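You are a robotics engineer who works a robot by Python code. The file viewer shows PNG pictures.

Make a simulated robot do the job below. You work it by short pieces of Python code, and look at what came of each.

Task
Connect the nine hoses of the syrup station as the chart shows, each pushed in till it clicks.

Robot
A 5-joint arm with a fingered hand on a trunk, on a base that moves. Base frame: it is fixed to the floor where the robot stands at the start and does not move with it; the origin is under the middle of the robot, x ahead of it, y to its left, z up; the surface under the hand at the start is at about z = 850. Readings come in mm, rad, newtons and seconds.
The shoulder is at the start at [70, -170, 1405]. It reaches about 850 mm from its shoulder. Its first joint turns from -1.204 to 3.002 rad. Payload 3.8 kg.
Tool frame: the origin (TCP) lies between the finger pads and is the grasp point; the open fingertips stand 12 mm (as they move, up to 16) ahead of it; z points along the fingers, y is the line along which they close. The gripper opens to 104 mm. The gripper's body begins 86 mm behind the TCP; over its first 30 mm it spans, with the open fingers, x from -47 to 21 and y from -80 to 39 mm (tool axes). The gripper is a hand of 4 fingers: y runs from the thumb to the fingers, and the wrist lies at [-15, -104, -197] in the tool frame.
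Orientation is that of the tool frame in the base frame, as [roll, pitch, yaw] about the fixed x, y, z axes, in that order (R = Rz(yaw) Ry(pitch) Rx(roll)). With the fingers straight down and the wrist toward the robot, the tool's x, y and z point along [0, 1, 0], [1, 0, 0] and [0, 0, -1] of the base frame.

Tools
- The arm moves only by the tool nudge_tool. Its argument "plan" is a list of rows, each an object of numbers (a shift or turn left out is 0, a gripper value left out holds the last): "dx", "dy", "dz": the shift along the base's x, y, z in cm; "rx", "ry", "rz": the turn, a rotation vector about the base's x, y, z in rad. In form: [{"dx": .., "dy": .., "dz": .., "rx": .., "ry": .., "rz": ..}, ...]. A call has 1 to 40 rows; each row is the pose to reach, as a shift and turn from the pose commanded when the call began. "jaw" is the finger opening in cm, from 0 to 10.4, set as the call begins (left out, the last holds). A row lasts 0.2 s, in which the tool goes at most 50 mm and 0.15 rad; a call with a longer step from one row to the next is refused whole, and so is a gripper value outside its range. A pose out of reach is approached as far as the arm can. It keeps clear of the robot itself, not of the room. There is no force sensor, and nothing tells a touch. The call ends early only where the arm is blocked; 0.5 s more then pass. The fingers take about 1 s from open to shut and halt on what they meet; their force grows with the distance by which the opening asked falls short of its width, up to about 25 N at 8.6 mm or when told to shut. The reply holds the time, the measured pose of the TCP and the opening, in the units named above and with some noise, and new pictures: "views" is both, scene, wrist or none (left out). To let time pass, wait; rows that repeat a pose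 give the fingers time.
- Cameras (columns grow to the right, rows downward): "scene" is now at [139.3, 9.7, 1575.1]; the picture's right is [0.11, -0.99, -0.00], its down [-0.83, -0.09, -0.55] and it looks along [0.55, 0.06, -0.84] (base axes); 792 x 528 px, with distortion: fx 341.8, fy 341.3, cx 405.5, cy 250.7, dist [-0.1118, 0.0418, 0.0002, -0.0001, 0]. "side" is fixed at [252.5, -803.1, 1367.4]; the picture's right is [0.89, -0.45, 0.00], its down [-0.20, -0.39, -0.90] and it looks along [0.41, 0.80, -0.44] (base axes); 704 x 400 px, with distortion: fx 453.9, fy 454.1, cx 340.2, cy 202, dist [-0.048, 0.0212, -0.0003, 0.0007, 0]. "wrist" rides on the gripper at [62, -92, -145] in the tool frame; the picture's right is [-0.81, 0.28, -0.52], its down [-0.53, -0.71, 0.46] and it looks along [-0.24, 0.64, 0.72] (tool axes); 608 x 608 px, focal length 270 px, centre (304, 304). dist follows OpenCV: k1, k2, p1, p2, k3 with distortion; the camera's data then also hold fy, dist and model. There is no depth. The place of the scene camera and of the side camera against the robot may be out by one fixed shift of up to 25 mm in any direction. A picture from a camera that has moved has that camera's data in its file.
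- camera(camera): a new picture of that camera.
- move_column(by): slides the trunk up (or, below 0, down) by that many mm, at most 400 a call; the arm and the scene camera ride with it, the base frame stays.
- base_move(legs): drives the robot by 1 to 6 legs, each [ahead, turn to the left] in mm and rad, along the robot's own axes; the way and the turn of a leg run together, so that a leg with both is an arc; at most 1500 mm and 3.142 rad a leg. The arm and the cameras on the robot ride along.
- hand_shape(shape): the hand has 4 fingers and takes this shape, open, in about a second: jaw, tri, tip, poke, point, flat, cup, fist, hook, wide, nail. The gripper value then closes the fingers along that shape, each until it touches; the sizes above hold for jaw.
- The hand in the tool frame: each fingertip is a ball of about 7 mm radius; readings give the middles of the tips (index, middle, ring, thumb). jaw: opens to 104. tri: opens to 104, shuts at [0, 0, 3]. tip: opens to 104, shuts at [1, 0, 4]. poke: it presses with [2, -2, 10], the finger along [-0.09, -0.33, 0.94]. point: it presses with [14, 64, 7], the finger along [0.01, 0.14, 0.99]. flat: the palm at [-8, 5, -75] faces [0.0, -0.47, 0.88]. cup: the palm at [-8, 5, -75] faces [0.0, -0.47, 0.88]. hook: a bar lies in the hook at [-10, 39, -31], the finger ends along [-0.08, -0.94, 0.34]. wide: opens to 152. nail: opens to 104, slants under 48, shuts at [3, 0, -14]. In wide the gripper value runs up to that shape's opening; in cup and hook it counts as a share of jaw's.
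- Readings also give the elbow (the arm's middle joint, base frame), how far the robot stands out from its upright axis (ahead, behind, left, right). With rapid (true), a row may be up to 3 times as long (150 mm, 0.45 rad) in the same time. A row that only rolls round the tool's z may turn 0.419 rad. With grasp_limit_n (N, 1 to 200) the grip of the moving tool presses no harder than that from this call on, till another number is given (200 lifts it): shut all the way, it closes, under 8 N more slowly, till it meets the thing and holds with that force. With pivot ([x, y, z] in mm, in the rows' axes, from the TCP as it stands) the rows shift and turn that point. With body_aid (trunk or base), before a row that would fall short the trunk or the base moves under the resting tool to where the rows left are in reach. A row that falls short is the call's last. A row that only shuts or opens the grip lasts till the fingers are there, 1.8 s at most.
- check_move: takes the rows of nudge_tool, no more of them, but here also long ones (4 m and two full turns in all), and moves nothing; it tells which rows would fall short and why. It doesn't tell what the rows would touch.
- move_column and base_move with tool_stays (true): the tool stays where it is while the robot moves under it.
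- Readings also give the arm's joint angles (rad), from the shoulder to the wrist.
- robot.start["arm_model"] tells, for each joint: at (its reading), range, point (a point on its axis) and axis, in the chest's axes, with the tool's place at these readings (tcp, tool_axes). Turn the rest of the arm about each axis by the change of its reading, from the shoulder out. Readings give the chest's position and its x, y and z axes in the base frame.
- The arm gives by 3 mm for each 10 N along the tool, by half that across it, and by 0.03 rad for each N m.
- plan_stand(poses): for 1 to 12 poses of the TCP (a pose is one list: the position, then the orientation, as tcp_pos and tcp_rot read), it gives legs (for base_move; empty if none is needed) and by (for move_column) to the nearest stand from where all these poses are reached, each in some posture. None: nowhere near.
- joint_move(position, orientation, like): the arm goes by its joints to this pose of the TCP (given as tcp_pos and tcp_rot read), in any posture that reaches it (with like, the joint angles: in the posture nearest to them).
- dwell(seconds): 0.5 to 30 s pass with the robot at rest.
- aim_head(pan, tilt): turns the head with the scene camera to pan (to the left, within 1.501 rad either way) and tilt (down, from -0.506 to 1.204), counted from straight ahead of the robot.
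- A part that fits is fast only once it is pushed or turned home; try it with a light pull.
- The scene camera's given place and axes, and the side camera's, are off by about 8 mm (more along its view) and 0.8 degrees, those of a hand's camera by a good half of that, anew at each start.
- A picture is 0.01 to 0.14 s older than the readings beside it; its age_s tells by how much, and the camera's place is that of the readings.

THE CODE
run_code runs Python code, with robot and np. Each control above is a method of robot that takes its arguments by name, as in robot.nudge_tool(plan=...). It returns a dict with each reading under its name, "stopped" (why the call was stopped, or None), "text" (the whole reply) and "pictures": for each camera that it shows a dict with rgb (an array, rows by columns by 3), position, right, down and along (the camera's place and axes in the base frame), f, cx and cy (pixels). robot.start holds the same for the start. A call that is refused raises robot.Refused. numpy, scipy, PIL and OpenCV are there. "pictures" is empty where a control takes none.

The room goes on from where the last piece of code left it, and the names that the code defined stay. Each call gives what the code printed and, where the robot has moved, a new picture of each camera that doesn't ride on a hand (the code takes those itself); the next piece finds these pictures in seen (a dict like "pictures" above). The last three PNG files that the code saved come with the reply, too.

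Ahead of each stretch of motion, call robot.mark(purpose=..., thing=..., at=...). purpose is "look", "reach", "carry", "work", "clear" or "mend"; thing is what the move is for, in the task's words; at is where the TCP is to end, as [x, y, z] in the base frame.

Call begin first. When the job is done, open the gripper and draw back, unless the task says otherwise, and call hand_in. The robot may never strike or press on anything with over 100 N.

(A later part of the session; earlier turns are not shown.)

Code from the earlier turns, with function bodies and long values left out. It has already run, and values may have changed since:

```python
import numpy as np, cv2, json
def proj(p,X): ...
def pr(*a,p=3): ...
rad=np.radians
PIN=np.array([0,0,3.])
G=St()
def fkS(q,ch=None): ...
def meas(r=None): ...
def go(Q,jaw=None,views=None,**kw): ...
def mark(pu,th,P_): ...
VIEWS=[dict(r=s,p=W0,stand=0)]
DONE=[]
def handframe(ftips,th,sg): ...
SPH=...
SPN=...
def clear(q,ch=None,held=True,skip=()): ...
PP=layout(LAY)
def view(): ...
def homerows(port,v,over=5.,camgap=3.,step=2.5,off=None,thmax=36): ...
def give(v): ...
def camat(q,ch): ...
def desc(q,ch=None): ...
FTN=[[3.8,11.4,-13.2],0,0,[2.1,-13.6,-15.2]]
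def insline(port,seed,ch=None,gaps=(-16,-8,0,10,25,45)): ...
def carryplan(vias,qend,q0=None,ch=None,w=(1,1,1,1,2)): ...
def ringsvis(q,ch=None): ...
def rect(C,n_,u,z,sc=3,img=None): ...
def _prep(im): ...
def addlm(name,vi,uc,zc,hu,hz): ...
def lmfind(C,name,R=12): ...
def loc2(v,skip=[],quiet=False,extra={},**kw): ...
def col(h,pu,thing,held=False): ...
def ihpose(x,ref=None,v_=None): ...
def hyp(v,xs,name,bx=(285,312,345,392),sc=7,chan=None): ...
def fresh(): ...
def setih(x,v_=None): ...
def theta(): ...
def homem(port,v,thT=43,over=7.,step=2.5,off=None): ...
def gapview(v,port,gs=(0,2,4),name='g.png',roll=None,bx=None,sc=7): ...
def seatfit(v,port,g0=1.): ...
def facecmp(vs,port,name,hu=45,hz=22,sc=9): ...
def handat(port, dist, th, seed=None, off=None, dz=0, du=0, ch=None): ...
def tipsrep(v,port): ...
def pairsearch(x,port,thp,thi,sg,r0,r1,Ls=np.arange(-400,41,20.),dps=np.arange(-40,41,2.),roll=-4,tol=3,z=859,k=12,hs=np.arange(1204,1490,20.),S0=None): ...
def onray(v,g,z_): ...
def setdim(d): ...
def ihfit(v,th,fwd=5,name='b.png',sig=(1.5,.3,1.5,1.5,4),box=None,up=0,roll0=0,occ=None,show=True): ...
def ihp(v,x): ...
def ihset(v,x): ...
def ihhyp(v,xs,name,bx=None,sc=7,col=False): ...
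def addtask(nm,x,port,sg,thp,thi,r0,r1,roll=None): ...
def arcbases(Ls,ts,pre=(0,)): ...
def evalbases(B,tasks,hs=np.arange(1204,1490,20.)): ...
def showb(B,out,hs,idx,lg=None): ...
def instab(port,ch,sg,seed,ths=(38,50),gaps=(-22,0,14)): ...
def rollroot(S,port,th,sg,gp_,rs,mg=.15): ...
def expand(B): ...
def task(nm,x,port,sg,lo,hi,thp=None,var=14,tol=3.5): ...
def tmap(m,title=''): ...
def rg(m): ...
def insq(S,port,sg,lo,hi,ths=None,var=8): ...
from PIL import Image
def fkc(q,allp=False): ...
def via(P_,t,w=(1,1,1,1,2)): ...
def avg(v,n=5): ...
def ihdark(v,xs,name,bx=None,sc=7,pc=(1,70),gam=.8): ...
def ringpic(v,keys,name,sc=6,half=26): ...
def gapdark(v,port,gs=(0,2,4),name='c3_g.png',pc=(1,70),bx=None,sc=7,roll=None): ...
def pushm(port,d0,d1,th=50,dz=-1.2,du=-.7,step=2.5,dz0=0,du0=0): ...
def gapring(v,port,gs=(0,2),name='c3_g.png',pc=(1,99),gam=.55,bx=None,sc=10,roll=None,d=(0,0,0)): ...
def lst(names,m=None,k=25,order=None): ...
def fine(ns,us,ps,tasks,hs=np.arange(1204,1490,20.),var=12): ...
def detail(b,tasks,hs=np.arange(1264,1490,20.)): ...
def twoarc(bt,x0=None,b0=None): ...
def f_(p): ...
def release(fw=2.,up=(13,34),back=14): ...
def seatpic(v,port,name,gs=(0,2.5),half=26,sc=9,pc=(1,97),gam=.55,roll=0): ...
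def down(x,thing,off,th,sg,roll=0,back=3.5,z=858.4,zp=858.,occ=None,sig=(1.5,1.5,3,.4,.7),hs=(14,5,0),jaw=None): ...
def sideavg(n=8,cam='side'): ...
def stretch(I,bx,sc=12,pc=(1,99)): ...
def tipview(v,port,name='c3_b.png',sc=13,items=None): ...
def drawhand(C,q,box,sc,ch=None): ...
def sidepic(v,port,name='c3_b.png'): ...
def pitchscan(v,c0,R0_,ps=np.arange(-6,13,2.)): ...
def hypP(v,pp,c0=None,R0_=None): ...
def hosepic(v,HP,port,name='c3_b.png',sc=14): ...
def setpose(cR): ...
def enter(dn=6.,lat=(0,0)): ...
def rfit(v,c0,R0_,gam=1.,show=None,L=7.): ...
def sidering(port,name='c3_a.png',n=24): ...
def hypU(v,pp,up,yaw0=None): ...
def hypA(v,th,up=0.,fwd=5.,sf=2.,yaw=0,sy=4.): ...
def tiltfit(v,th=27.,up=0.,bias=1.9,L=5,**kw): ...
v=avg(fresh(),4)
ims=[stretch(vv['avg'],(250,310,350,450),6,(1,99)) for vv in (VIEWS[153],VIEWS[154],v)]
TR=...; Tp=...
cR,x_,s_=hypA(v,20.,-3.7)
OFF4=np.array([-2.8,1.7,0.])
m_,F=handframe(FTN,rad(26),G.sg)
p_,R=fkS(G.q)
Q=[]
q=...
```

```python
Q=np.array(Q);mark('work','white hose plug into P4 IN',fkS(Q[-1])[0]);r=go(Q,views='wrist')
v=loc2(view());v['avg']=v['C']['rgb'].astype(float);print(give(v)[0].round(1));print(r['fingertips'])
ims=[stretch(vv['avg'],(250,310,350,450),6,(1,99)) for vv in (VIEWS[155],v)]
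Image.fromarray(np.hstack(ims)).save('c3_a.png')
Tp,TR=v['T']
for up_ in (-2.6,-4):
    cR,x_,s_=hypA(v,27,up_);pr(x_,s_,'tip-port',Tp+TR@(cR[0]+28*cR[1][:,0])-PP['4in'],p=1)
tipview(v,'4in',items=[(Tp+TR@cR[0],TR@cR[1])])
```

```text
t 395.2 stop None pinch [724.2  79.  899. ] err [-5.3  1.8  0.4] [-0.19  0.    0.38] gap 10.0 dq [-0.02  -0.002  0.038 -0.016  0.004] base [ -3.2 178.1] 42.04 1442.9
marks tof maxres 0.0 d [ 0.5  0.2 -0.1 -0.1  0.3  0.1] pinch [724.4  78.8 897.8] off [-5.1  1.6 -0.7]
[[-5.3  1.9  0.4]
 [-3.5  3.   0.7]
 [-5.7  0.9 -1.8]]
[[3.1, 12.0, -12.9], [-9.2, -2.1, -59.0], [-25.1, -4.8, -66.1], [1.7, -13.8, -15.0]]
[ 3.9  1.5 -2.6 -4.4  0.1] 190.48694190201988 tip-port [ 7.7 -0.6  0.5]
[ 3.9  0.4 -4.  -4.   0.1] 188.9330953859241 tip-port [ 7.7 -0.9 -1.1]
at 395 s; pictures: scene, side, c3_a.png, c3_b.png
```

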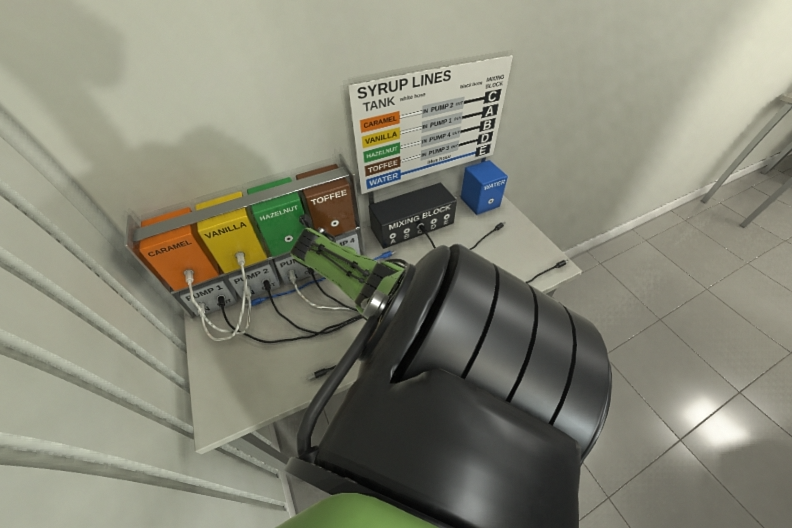

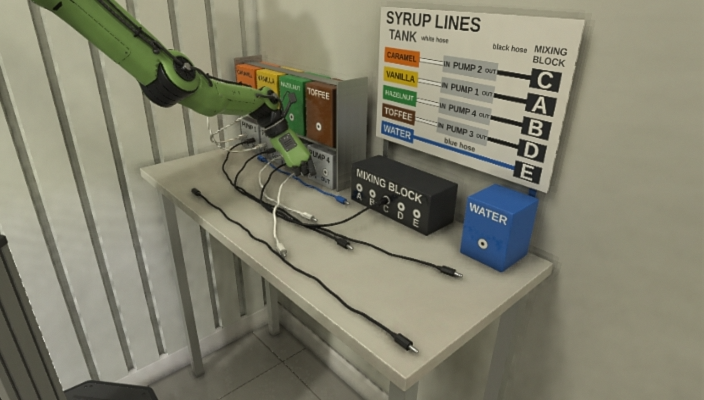

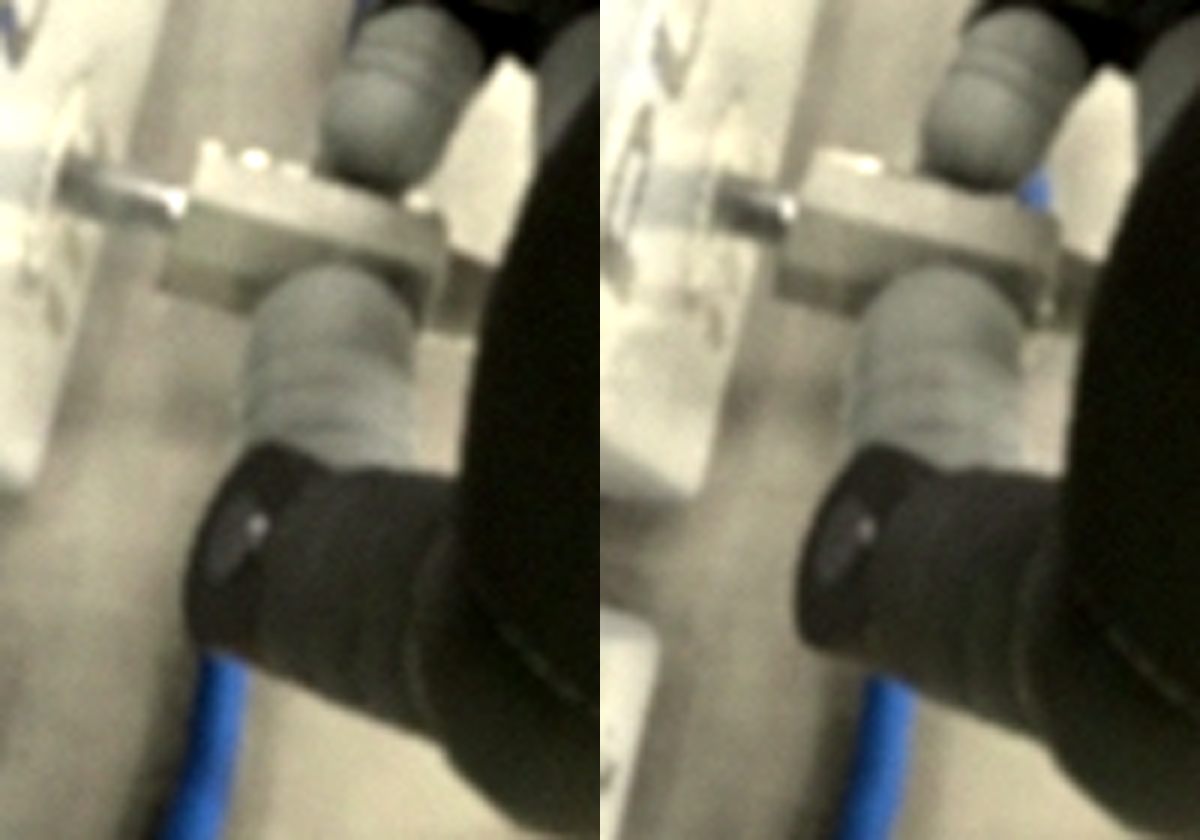

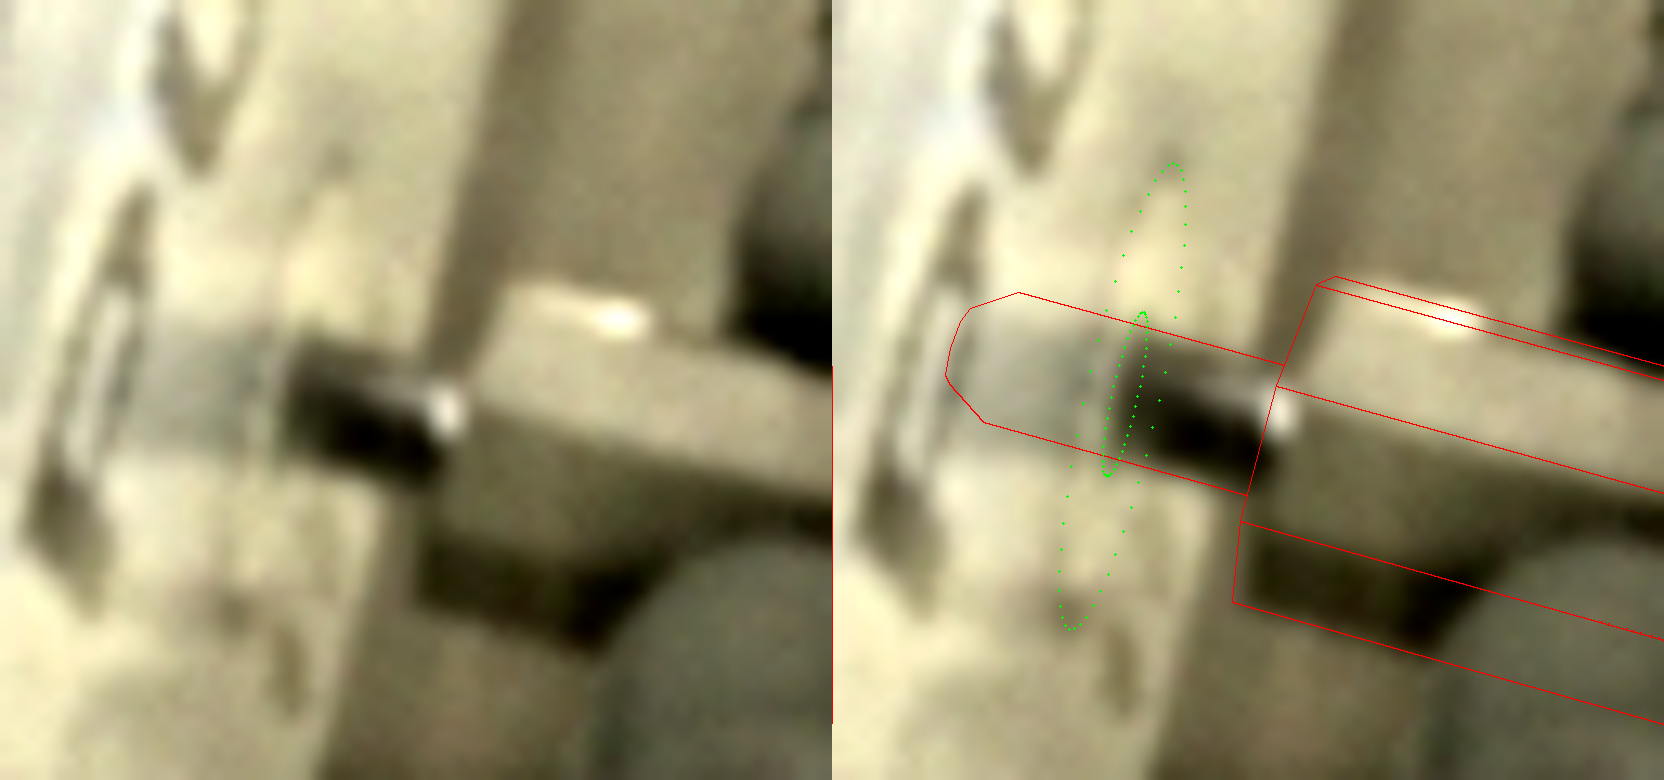

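```python
q1=handat('4in',24.3,29.,G.q,off=OFF4,dz=2.5,du=-.3);q2=handat('4in',25.3,30.,q1,off=OFF4,dz=-1.2,du=0)
mark('mend','white hose plug at P4 IN',fkS(q2)[0]);r=go([q1,q1,q2],jaw=2.0,grasp_limit_n=13,views='wrist')
v=avg(loc2(view()),3);print(give(v)[0].round(1));print(r['fingertips'])
ims=[stretch(vv['avg'],(250,310,350,450),6,(1,99)) for vv in (VIEWS[-2],v)]
Image.fromarray(np.hstack(ims)).save('c3_a.png')
Tp,TR=v['T']
for up_ in (2,0,-2):
    cR,x_,s_=hypA(v,28,up_);pr(x_,s_,'tip-port',Tp+TR@(cR[0]+28*cR[1][:,0])-PP['4in'],'c-port',Tp+TR@cR[0]-PP['4in'],p=1)
tipview(v,'4in',items=[(Tp+TR@cR[0],TR@cR[1])])
```

```text
t 396.2 stop None pinch [723.9  79.3 894.1] err [-2.3  1.7 -0. ] [ 0.08 -0.16  0.39] gap 19.5 dq [-0.016 -0.001  0.029 -0.012  0.001] base [ -3.2 178.1] 42.04 1442.9
marks p3b p4a p4m maxres 0.11 d [ 0.7  0.3 -0.7 -0.3  0.2  0.2] pinch [723.6  79.8 893.7] off [-2.6  2.1 -0.5]
[[-2.3  1.6 -0.1]
 [-2.8  1.5  0.6]
 [-4.4  2.   0.3]]
[[3.4, 17.0, -13.6], [-9.2, -2.1, -59.0], [-25.2, -4.8, -65.0], [0.5, -18.1, -15.2]]
[ 5.7 -0.3  2.   2.2  0. ] 226.4692972171808 tip-port [8.5 0.4 1.7] c-port [-19.4  -0.4   0.3]
[ 4.9 -1.7 -0.   1.9  0. ] 224.9515422219452 tip-port [ 7.8 -0.3 -0.8] c-port [-20.2  -1.   -2.1]
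[ 4.9 -3.1 -2.   1.9  0. ] 218.7854532226763 tip-port [ 7.9 -0.9 -3.2] c-port [-20.   -1.6  -4.5]
at 398 s; pictures: scene, side, c3_a.png, c3_b.png
```

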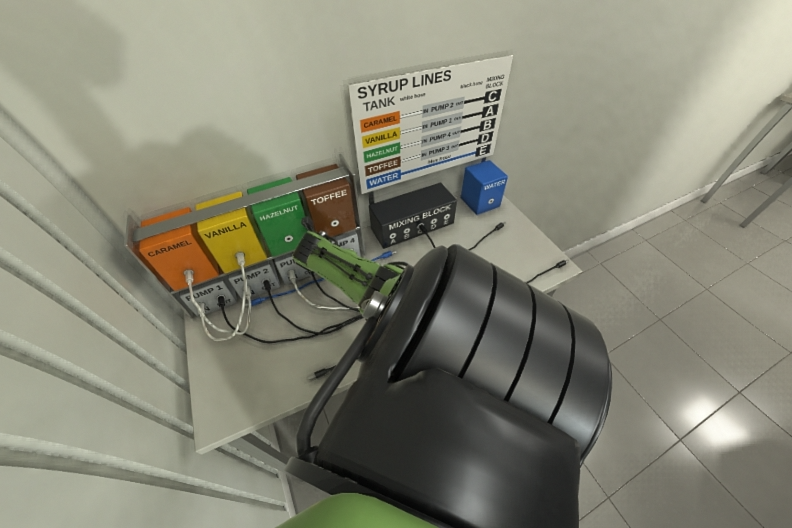

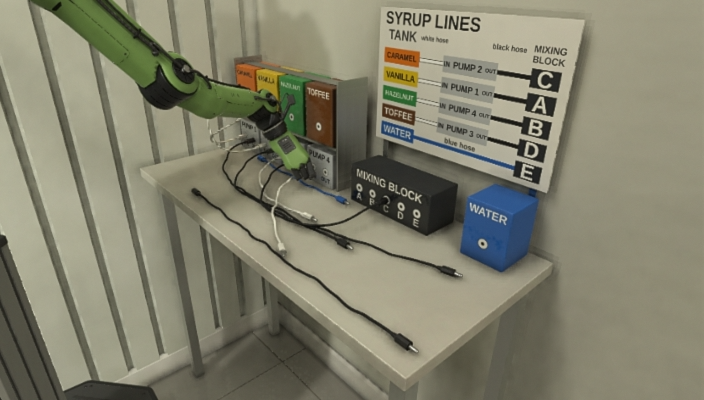

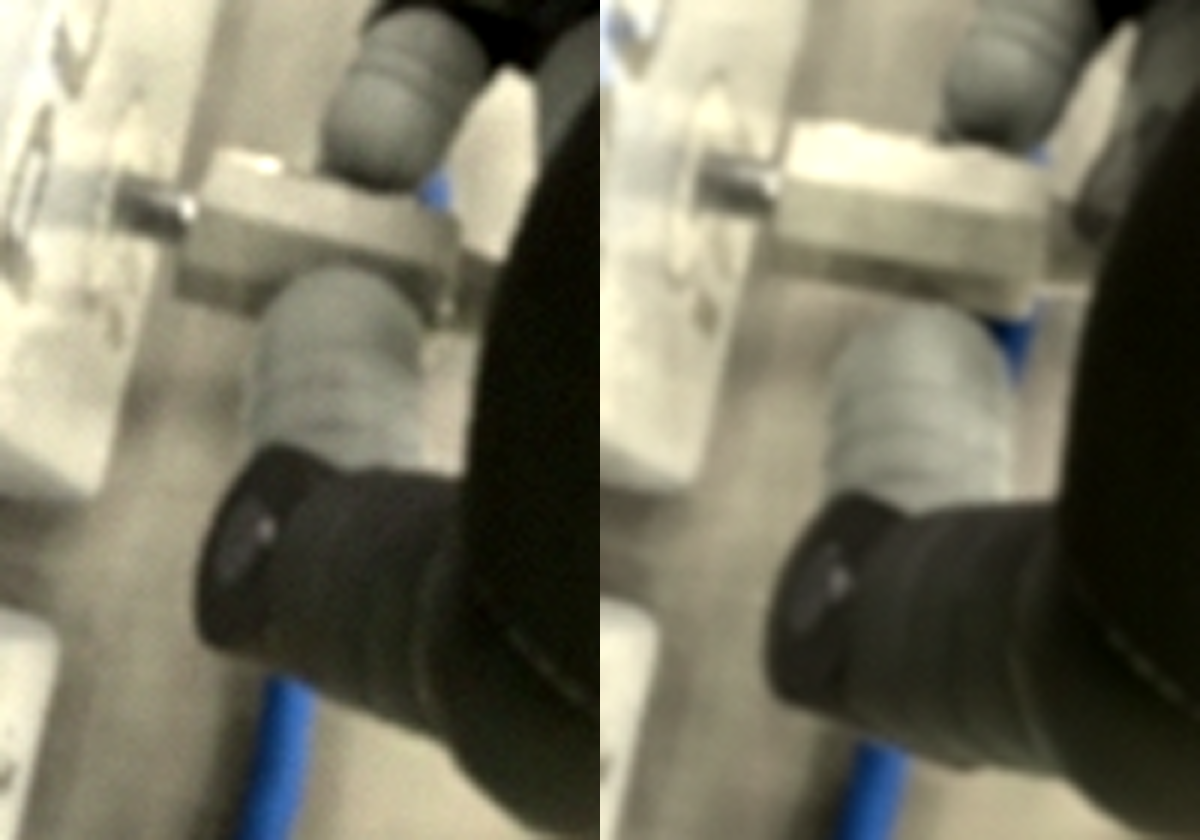

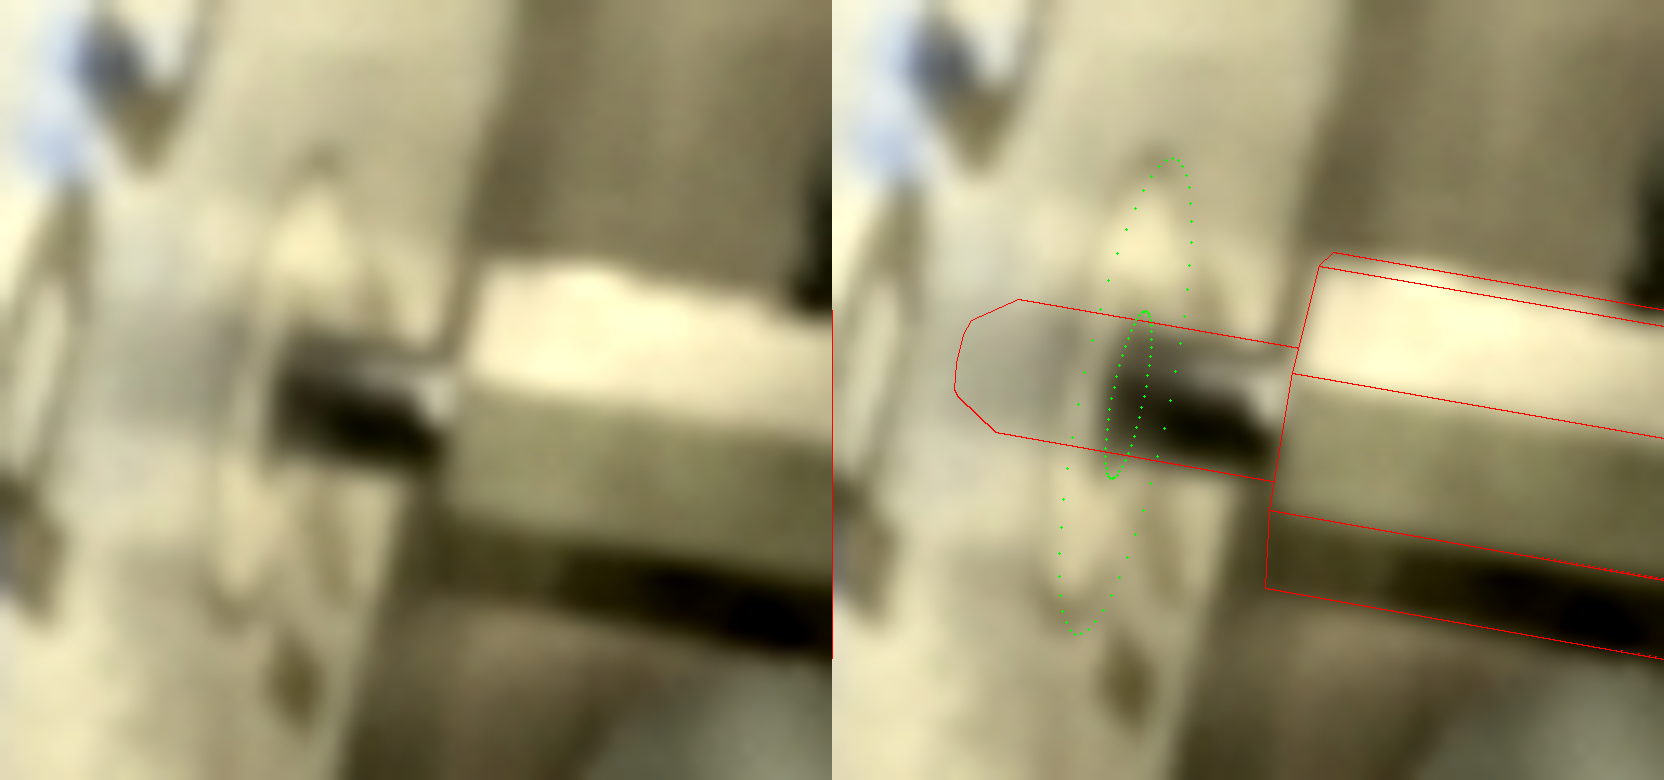

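```python
mark('reach','white hose plug at P4 IN',fkS(G.q)[0]);r=go([G.q]*2,jaw=0,grasp_limit_n=8,views='wrist')
v=loc2(view());v['avg']=v['C']['rgb'].astype(float);print(r['fingertips']);Tp,TR=v['T']
for up_ in (1,0,-1):
    cR,x_,s_=hypA(v,28.5,up_);pr(x_,s_,'tip-port',Tp+TR@(cR[0]+28*cR[1][:,0])-PP['4in'],'c-port',Tp+TR@cR[0]-PP['4in'],p=1)
cR,x_,s_=hypA(v,28.5,0.);G.c,G.Rp=cR;G.ax=G.Rp[:,0];G.tip=G.c+28*G.ax
Q=homerows('4in',v,over=12,camgap=7,off=[0,1.8,0.])
for q in Q: print(desc(q))
```

```text
t 399.0 stop None pinch [724.1  79.4 893.3] err [-2.1  1.7 -0.8] [-0.12 -0.1   0.4 ] gap 12.2 dq [-0.018 -0.001  0.032 -0.012  0.002] base [ -3.2 178.1] 42.04 1442.9
marks p3b p4m maxres 0.09 d [-0.8  0.   0.2  0.1 -0.2 -0.5] pinch [722.7  79.5 893.3] off [-3.5  1.8 -0.9]
[[2.5, 11.8, -14.1], [-9.8, -5.1, -50.6], [-24.7, -7.3, -61.0], [2.8, -14.6, -15.7]]
[ 4.8  0.5  1.  -1.   0.8] 220.0171566908745 tip-port [ 6.8 -0.4 -0.4] c-port [-21.2   0.1  -0.9]
[ 4.8 -0.3 -0.  -0.6  0. ] 219.07317877897657 tip-port [ 6.9 -0.6 -1.5] c-port [-21.1  -0.2  -2.1]
[ 5.5 -1.  -1.  -1.1  0.8] 217.1357422312423 tip-port [ 7.5 -1.  -2.8] c-port [-20.5  -0.5  -3.3]
swivel 2 cam gap 8.784691240491838 travel [17.   0.2  1.4] axis from [-0.4 -0.7] roll 21.12741756887866
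q [ 0.38  0.54  0.79 -1.1   2.46] pinch [729.  78. 894.] az 0 el 0 roll 20 cam [ 723.  119. 1070.] wrist [ 632.  131. 1074.] elbow [ 380.   58. 1184.]
q [ 0.39  0.55  0.77 -1.09  2.45] pinch [731.  78. 895.] az 0 el 0 roll 20 cam [ 725.  119. 1070.] wrist [ 634.  131. 1074.] elbow [ 381.   60. 1185.]
q [ 0.39  0.55  0.76 -1.08  2.45] pinch [733.  78. 895.] az 0 el 0 roll 20 cam [ 727.  118. 1071.] wrist [ 636.  130. 1074.] elbow [ 383.   61. 1187.]
q [ 0.4   0.55  0.74 -1.07  2.45] pinch [736.  78. 895.] az 0 el 0 roll 20 cam [ 729.  118. 1071.] wrist [ 638.  130. 1074.] elbow [ 385.   63. 1188.]
q [ 0.42  0.55  0.72 -1.06  2.44] pinch [738.  78. 896.] az 0 el 0 roll 20 cam [ 731.  117. 1071.] wrist [ 640.  129. 1074.] elbow [ 387.   65. 1190.]
q [ 0.43  0.55  0.7  -1.04  2.43] pinch [741.  78. 896.] az 0 el 0 roll 20 cam [ 734.  117. 1072.] wrist [ 643.  129. 1074.] elbow [ 390.   67. 1192.]
q [ 0.44  0.55  0.68 -1.03  2.43] pinch [743.  78. 896.] az 0 el 0 roll 21 cam [ 736.  116. 1072.] wrist [ 645.  128. 1075.] elbow [ 393.   69. 1194.]
at 399 s; pictures: scene, side
```

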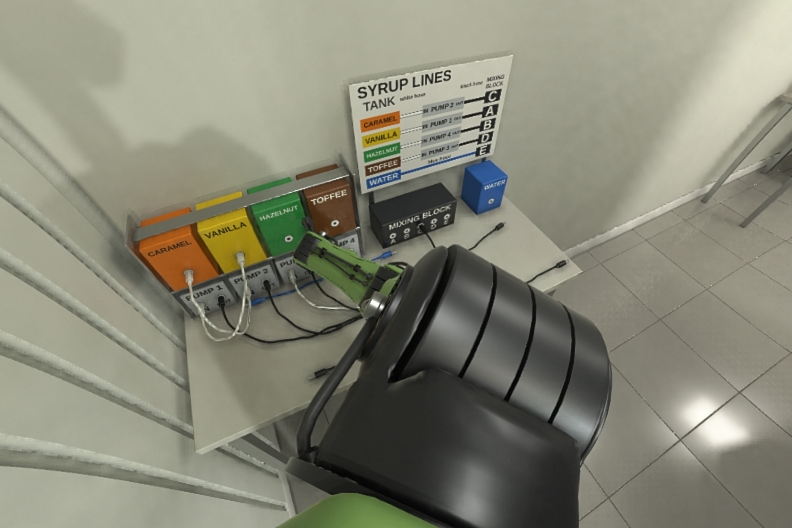

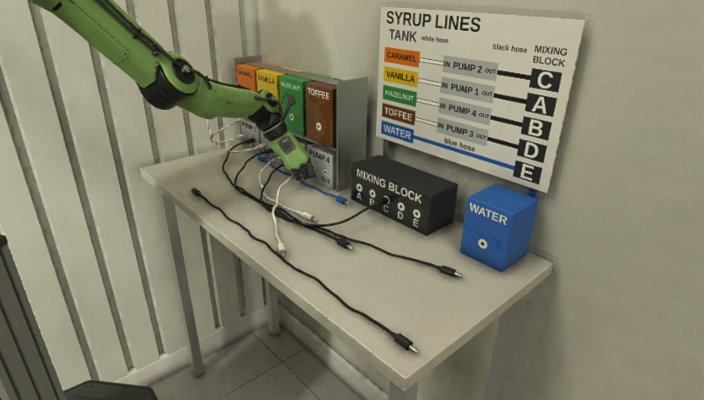

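```python
mark('work','white hose plug into P4 IN',fkS(Q[-1])[0]);r=go(Q[:3],jaw=0,grasp_limit_n=13);r=go(Q[3:],jaw=0,grasp_limit_n=23,views='wrist')
v=avg(loc2(view()),2);print(give(v)[0].round(1));print(r['fingertips']);Tp,TR=v['T']
cR,x_,s_=hypA(v,30.5,0.,fwd=3.5);pr(x_,s_,'tip-port',Tp+TR@(cR[0]+28*cR[1][:,0])-PP['4in'],p=1)
tipview(v,'4in',items=[(Tp+TR@cR[0],TR@cR[1])]);Image.fromarray(stretch(v['avg'],(250,310,350,450),6,(1,99))).save('c3_a.png')
```

```text
t 400.1 stop None pinch [725.2  79.  895.1] err [-8.4  1.2  0. ] [-0.16  0.21  0.04] gap 11.2 dq [-0.023 -0.003  0.037 -0.026  0.01 ] base [ -3.2 178.1] 42.04 1442.9
t 401.3 stop None pinch [729.9  78.9 894. ] err [-13.3   1.   -1.6] [-0.42  0.05  0.03] gap 11.2 dq [-0.045 -0.004  0.069 -0.037  0.018] base [ -3.2 178.1] 42.04 1442.9
marks  maxres 0.0 d [0. 0. 0. 0. 0. 0.] pinch [728.9  78.1 894.4] off [-14.3   0.3  -1.1]
[[-13.2   1.1  -1.6]
 [-10.    0.8  -2.7]
 [-15.3  -0.4  -0.7]]
[[2.2, 12.6, -15.3], [-9.4, -1.7, -59.7], [-25.8, -4.8, -65.9], [-0.8, -12.9, -16.5]]
[ 0.3 -0.6  0.   0.5  0.7] 167.31610468992037 tip-port [ 8.5 -1.2 -1.1]
at 401 s; pictures: scene, side, c3_b.png, c3_a.png
```

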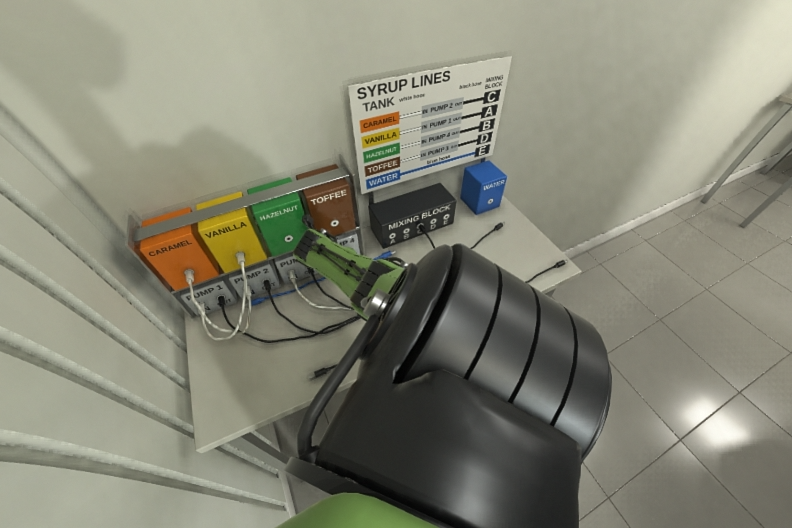

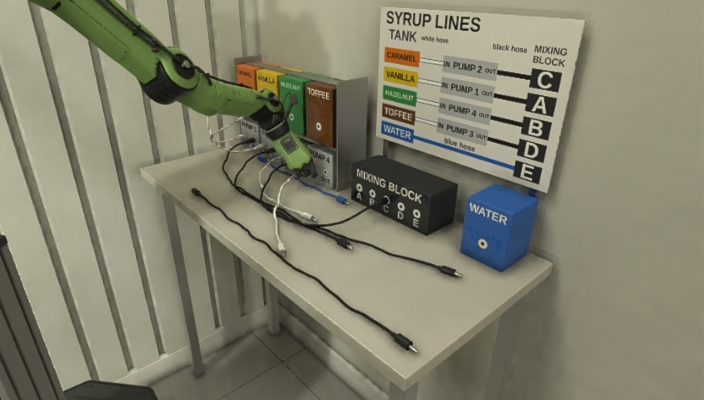

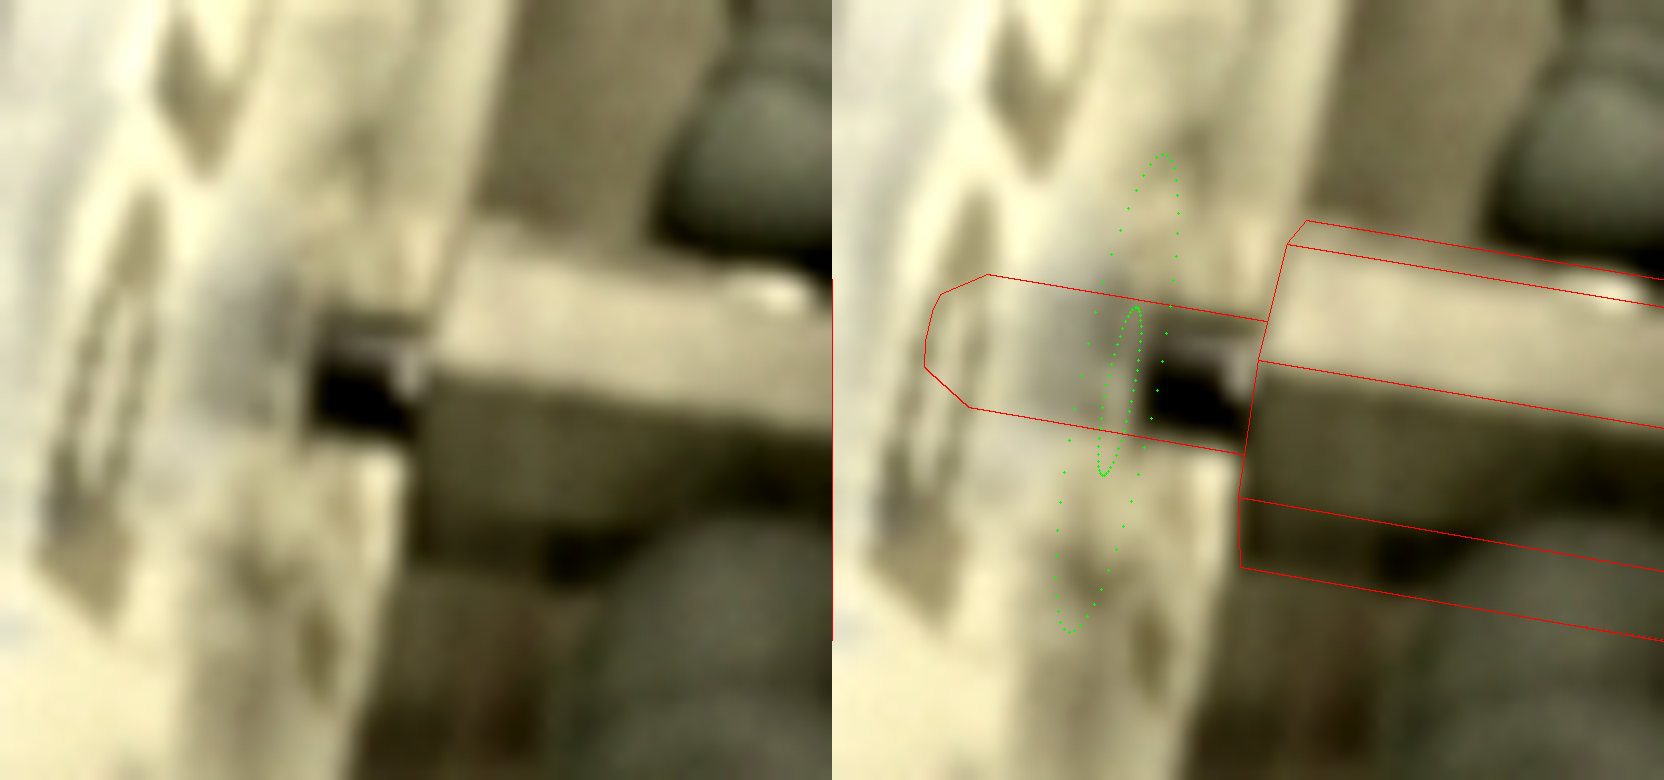

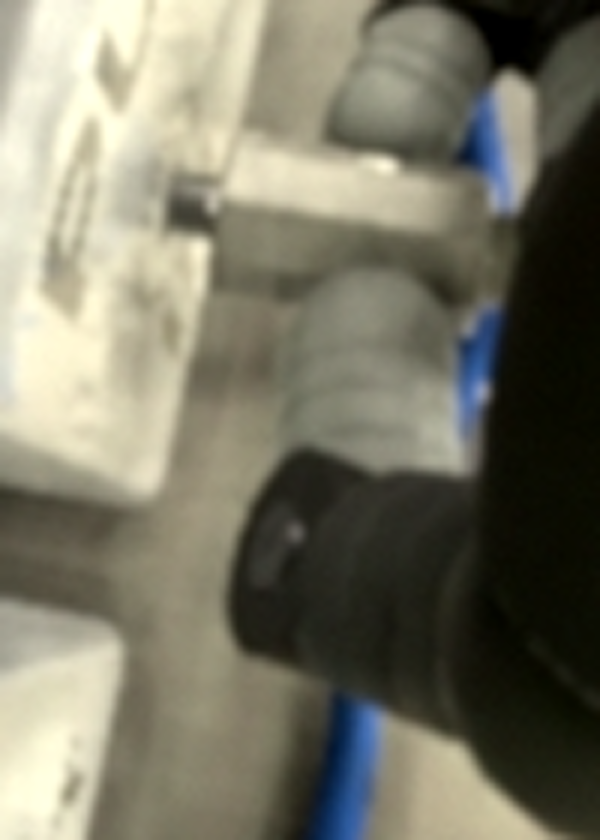

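```python
tiles=[]
for i,k in [(127,'3in'),(128,'3in'),(129,'3in'),(137,'3out'),(138,'3out'),(139,'3out')]+[(j,'4in') for j in range(155,len(VIEWS))]:
    vv=VIEWS[i];Tp,TR=vv['T'];P_=Tp+TR@PIN;pf,Rf=fkS(vv['q'],vv['ch']);ft=np.array(vv['r']['fingertips']);pm,Rm=meas(vv['r'])
    y=Rm@(ft[0]-ft[3]);y/=np.linalg.norm(y)
    pr(i,k,vv['r']['time_s'],'cmd',pf+Rf@PIN-PP[k],'meas',pm+Rm@PIN-PP[k],'vis',P_-PP[k],'pinchline',np.degrees(np.arcsin(y[[0,2]])),'toolY',np.degrees(np.arcsin(Rm[[0,2],1])),ft[0],ft[3],p=1)
    uv=proj(vv['C'],[PP[k]])[0].round().astype(int);im=stretch(vv.get('avg',vv['C']['rgb']),(uv[0]-15,uv[1]-25,uv[0]+60,uv[1]+40),5).copy();cv2.putText(im,f'{i} {k}',(5,20),0,.6,(255,0,0),2);tiles.append(im)
while len(tiles)%4: tiles.append(tiles[0]*0)
Image.fromarray(np.vstack([np.hstack(tiles[i:i+4]) for i in range(0,len(tiles),4)])).save('c3_a.png')
```

```text
127 3in 313.2 cmd [-25.4  -0.9   0.6] meas [-28.9   1.6   1.1] vis [-29.    0.8   1. ] pinchline [ -4.8 -32.8] toolY [ -7.2 -28.2] [  3.3  11.5 -13.3] [  3.2 -14.2 -15.6]
128 3in 315.7 cmd [-5.1 -1.8  0.8] meas [-14.6  -1.6   1.5] vis [-14.7  -1.6   0.5] pinchline [ -2.6 -28.1] toolY [ -6.4 -31.5] [  3.1  11.5 -14.8] [  0.9 -13.3 -14.3]
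129 3in 316.5 cmd [-19.6  -1.2   0.8] meas [-17.6  -1.    0.5] vis [-18.2  -0.7   0.1] pinchline [ -0.4 -32.5] toolY [ -6.1 -31.3] [  4.5  10.9 -12.8] [  2.5 -15.  -14.5]
137 3out 338.6 cmd [-25.2  -2.8  -0.2] meas [-27.5  -0.5   0.5] vis [-28.1  -1.2   0. ] pinchline [ -0.3 -27. ] toolY [ -2.3 -22.7] [  2.6  10.9 -13.1] [  2.6 -14.3 -15.2]
138 3out 341.2 cmd [-4.9 -1.9  1.2] meas [-13.3  -0.1   0.2] vis [-13.7  -1.3  -0.5] pinchline [  8.5 -26. ] toolY [ -4.1 -26. ] [  4.1  10.8 -13.8] [ -0.4 -12.5 -16.4]
139 3out 342.3 cmd [-19.4  -1.6   1.2] meas [-17.1  -0.7   0.8] vis [-17.4  -0.4   0.9] pinchline [ -0.  -29.1] toolY [ -3.5 -25.6] [  3.4  10.9 -13.7] [  2.8 -14.5 -15.8]
155 4in 394.0 cmd [-25.6  -1.8   1.5] meas [-30.9   0.3   1.5] vis [-29.9  -0.3   1.2] pinchline [ -0.2 -19.5] toolY [ -5.  -17.7] [  3.3  12.5 -13.3] [  1.7 -13.8 -15. ]
156 4in 394.0 cmd [-25.6  -1.8   1.5] meas [-30.9   0.3   1.5] vis [-29.9  -0.3   1.2] pinchline [ -0.2 -19.5] toolY [ -5.  -17.7] [  3.3  12.5 -13.3] [  1.7 -13.8 -15. ]
157 4in 395.2 cmd [-19.2  -2.    3.4] meas [-24.5  -0.2   3.8] vis [-24.2  -0.4   2.6] pinchline [ -0.3 -21.5] toolY [ -5.2 -18.8] [  3.1  12.  -12.9] [  1.7 -13.8 -15. ]
158 4in 396.2 cmd [-22.5  -1.6  -1. ] meas [-24.8   0.1  -1.1] vis [-25.1   0.6  -1.5] pinchline [  0.2 -20.1] toolY [ -5.2 -20.1] [  3.4  17.  -13.6] [  0.5 -18.1 -15.2]
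159 4in 399.0 cmd [-22.5  -1.6  -1. ] meas [-24.6   0.2  -1.9] vis [-25.9   0.3  -1.9] pinchline [ -4.1 -23.3] toolY [ -5.2 -19.9] [  2.5  11.8 -14.1] [  2.8 -14.6 -15.7]
160 4in 401.3 cmd [-5.5 -1.4  0.3] meas [-18.7  -0.3  -1.2] vis [-19.8  -1.   -0.8] pinchline [  2.1 -19.7] toolY [ -5.1 -20.7] [  2.2  12.6 -15.3] [ -0.8 -12.9 -16.5]
at 401 s; pictures: c3_a.png
```

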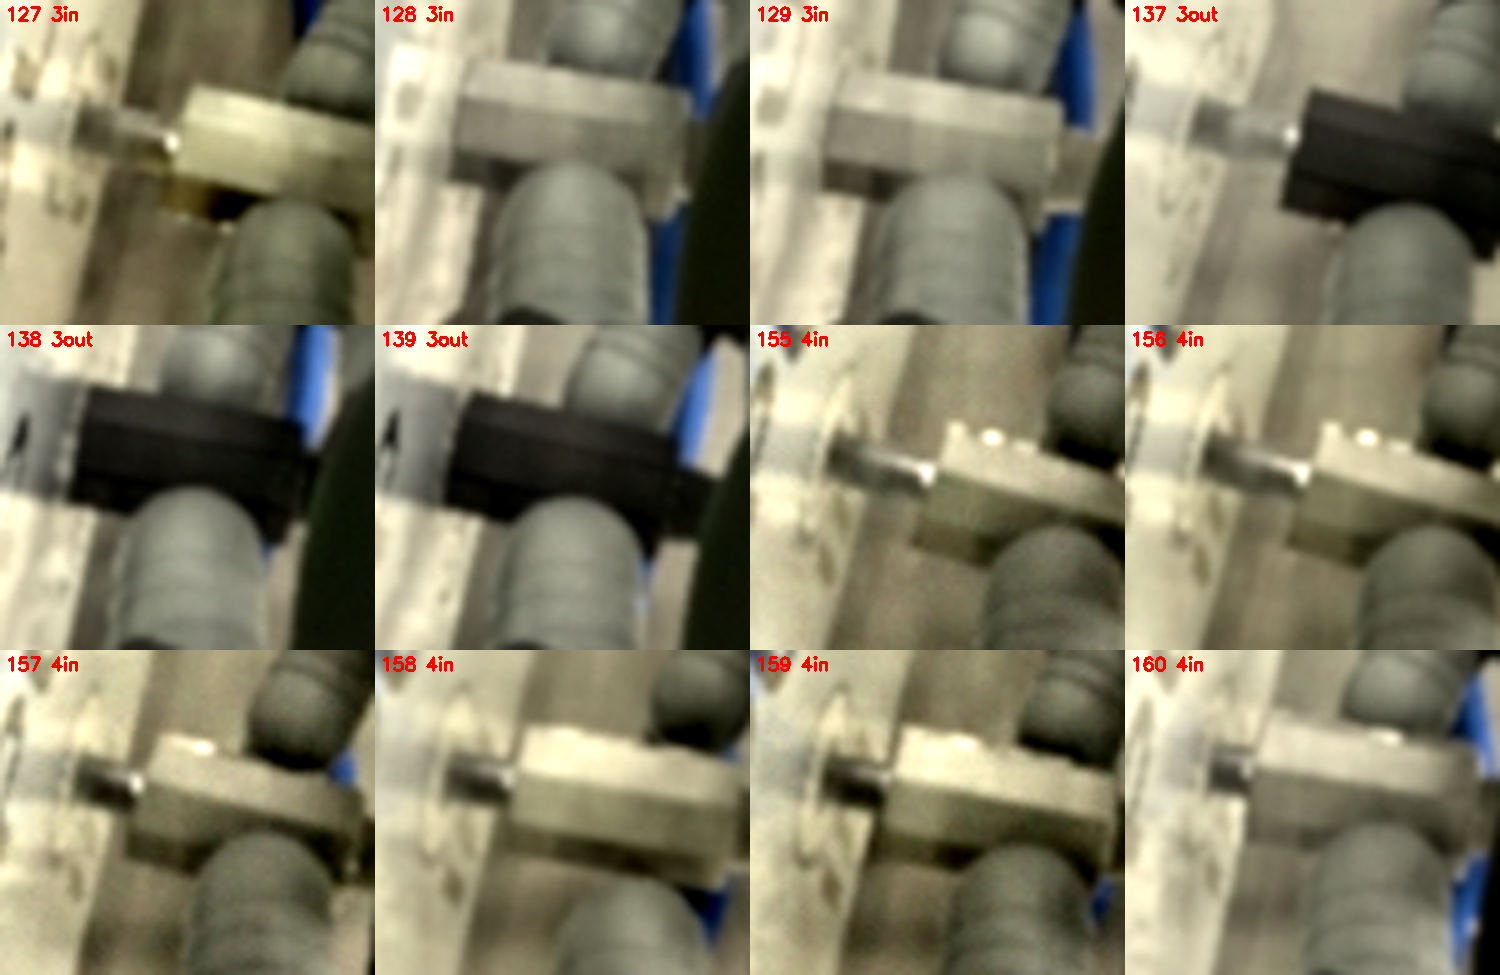

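```python
Z0=np.array([0,1.6,0.])
Q=[];q=G.q
for dist,th_,dz in ((8,31.2,-1.0),(9.5,31.7,-2.2),(9,32.2,-2.8)):
    q=handat('4in',dist,th_,q,off=Z0,dz=dz,du=0);Q.append(q);print(desc(q))
print(np.array(Q)-G.q)
mark('work','white hose plug into P4 IN',fkS(Q[-1])[0]);r=go(Q,views='wrist')
v=avg(loc2(view()),1);print(give(v)[0].round(1));print(r['fingertips']);Tp,TR=v['T']
cR,x_,s_=hypA(v,31.5,0.5,fwd=1);pr(x_,s_,'tip-port',Tp+TR@(cR[0]+28*cR[1][:,0])-PP['4in'],p=1)
Image.fromarray(np.hstack([stretch(vv['avg'],(250,310,350,450),6,(1,99)) for vv in VIEWS[-2:]])).save('c3_a.png')
```

```text
q [ 0.43  0.55  0.7  -1.04  2.45] pinch [741.  78. 894.] az 0 el 0 roll 21 cam [ 733.  116. 1071.] wrist [ 642.  129. 1073.] elbow [ 390.   67. 1191.]
q [ 0.42  0.54  0.71 -1.03  2.47] pinch [739.  78. 893.] az -1 el 0 roll 21 cam [ 730.  115. 1070.] wrist [ 639.  128. 1071.] elbow [ 387.   65. 1189.]
q [ 0.41  0.54  0.71 -1.02  2.48] pinch [740.  78. 893.] az -1 el 1 roll 22 cam [ 729.  114. 1069.] wrist [ 638.  128. 1070.] elbow [ 387.   65. 1189.]
[[-0.01 -0.    0.02 -0.01  0.02]
 [-0.03 -0.    0.03 -0.    0.04]
 [-0.03 -0.    0.03  0.01  0.05]]
t 402.4 stop None pinch [729.9  79.1 893.5] err [-9.8  1.3  0.9] [-0.33 -0.16  0.16] gap 11.3 dq [-0.039 -0.001  0.067 -0.034  0.015] base [ -3.2 178.1] 42.04 1442.9
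marks tof p3b p4a p4m maxres 0.07 d [ 0.1  0.6 -0.2 -0.5  0.7 -0. ] pinch [730.1  79.4 893.6] off [-9.6  1.6  1. ]
[[-9.8  1.4  0.9]
 [-7.1  1.4  0.4]
 [-9.8  0.7  1.5]]
[[2.7, 11.1, -15.2], [-9.4, -1.7, -59.7], [-25.8, -4.8, -65.9], [-0.8, -12.9, -16.5]]
[ 0.7 -0.2  0.5 -0.3  0.7] 157.72425811399125 tip-port [10.1 -0.5 -1.1]
at 402 s; pictures: scene, side, c3_a.png
```

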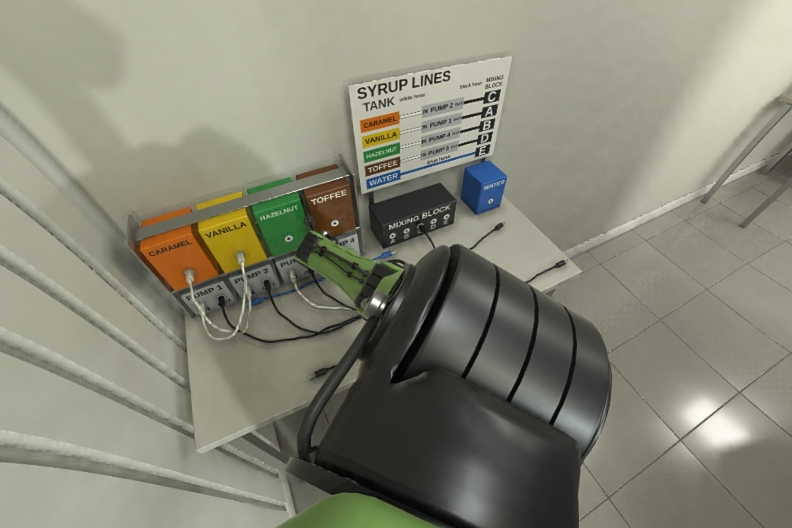

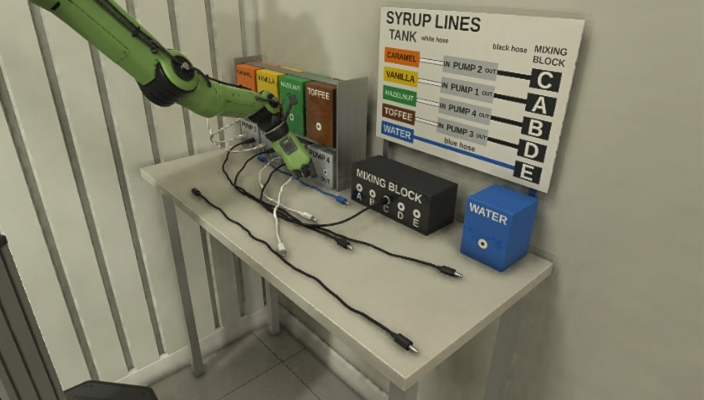

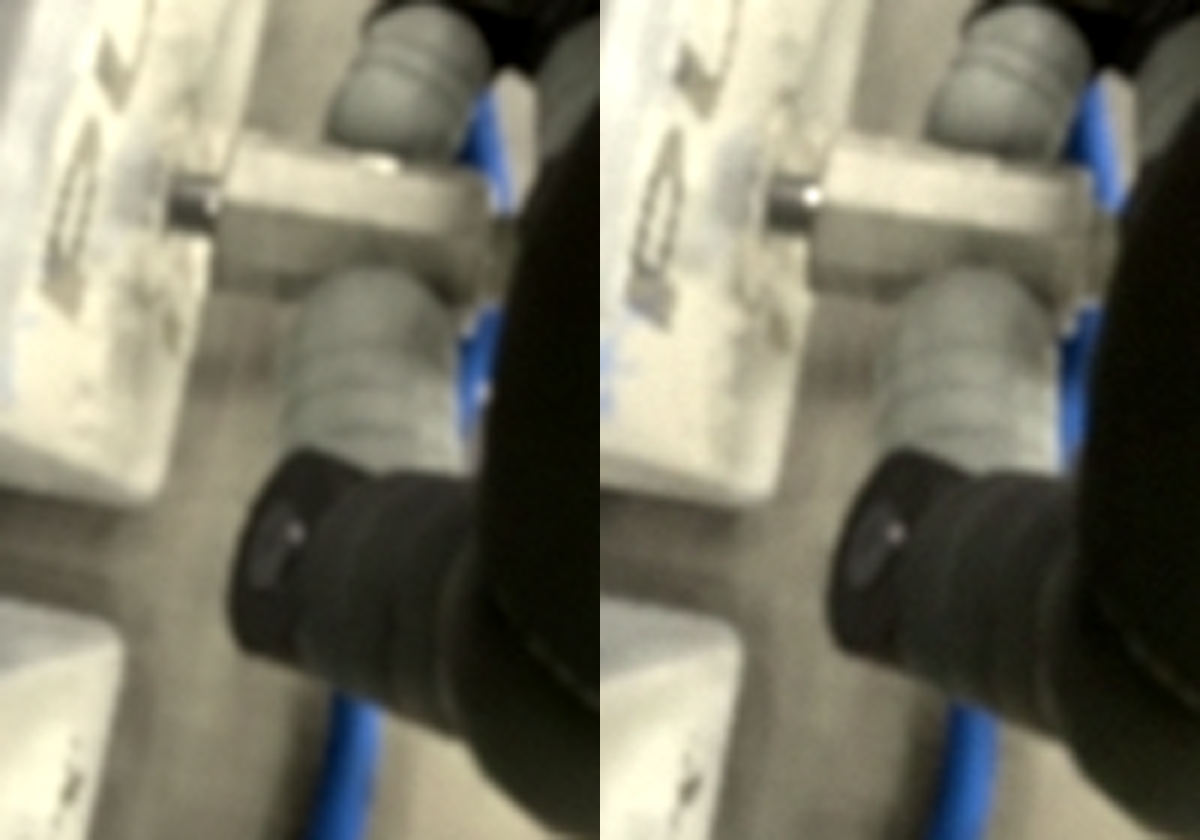

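```python
def wig(port,L,fit=(31.5,.5,1),f=None):
    Q=[];q=G.q
    for dist,th_,dz,du in L:
        q=handat(port,dist,th_,q,off=Z0,dz=dz,du=du);Q.append(q)
    kw={} if f is None else dict(jaw=0,grasp_limit_n=f)
    mark('work',THING,fkS(Q[-1])[0]);r=go(Q,views='wrist',**kw)
    v=avg(loc2(view()),1);print(give(v)[0].round(1).tolist(),r['fingertips'][0],r['fingertips'][3]);Tp,TR=v['T']
    cR,x_,s_=hypA(v,fit[0],fit[1],fwd=fit[2]);pr(x_,s_,'tip-port',Tp+TR@(cR[0]+28*cR[1][:,0])-PP[port],'c',Tp+TR@cR[0]-PP[port],p=1)
    Image.fromarray(np.hstack([stretch(vv['avg'],(250,310,350,450),6,(1,99)) for vv in VIEWS[-2:]])).save('c3_a.png');return v
THING='white hose plug into P4 IN'
v=wig('4in',[(9,32.2,-2.2,-1.3),(8.5,32.2,-1.8,-2.6)])
```

```text
t 402.9 stop None pinch [729.9  78.8 893.6] err [-10.2   3.6  -0. ] [-0.21 -0.11  0.2 ] gap 11.2 dq [-0.037 -0.005  0.065 -0.032  0.017] base [ -3.2 178.1] 42.04 1442.9
marks p3b p4a p4m maxres 0.06 d [ 0.1  0.7 -0.3 -0.   0.1 -0.5] pinch [730.1  79.2 893.6] off [-10.1   4.1   0. ]
[[-10.3, 3.7, 0.0], [-7.6, 4.0, -0.6], [-10.3, 3.1, 0.6]] [2.7, 11.1, -15.2] [-0.8, -12.9, -16.5]
[ 0.7 -0.1  0.5 -0.3  0.7] 160.12104182836458 tip-port [10.1 -0.6 -1. ] c [-17.9  -0.4  -1.3]
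at 403 s; pictures: scene, side, c3_a.png
```

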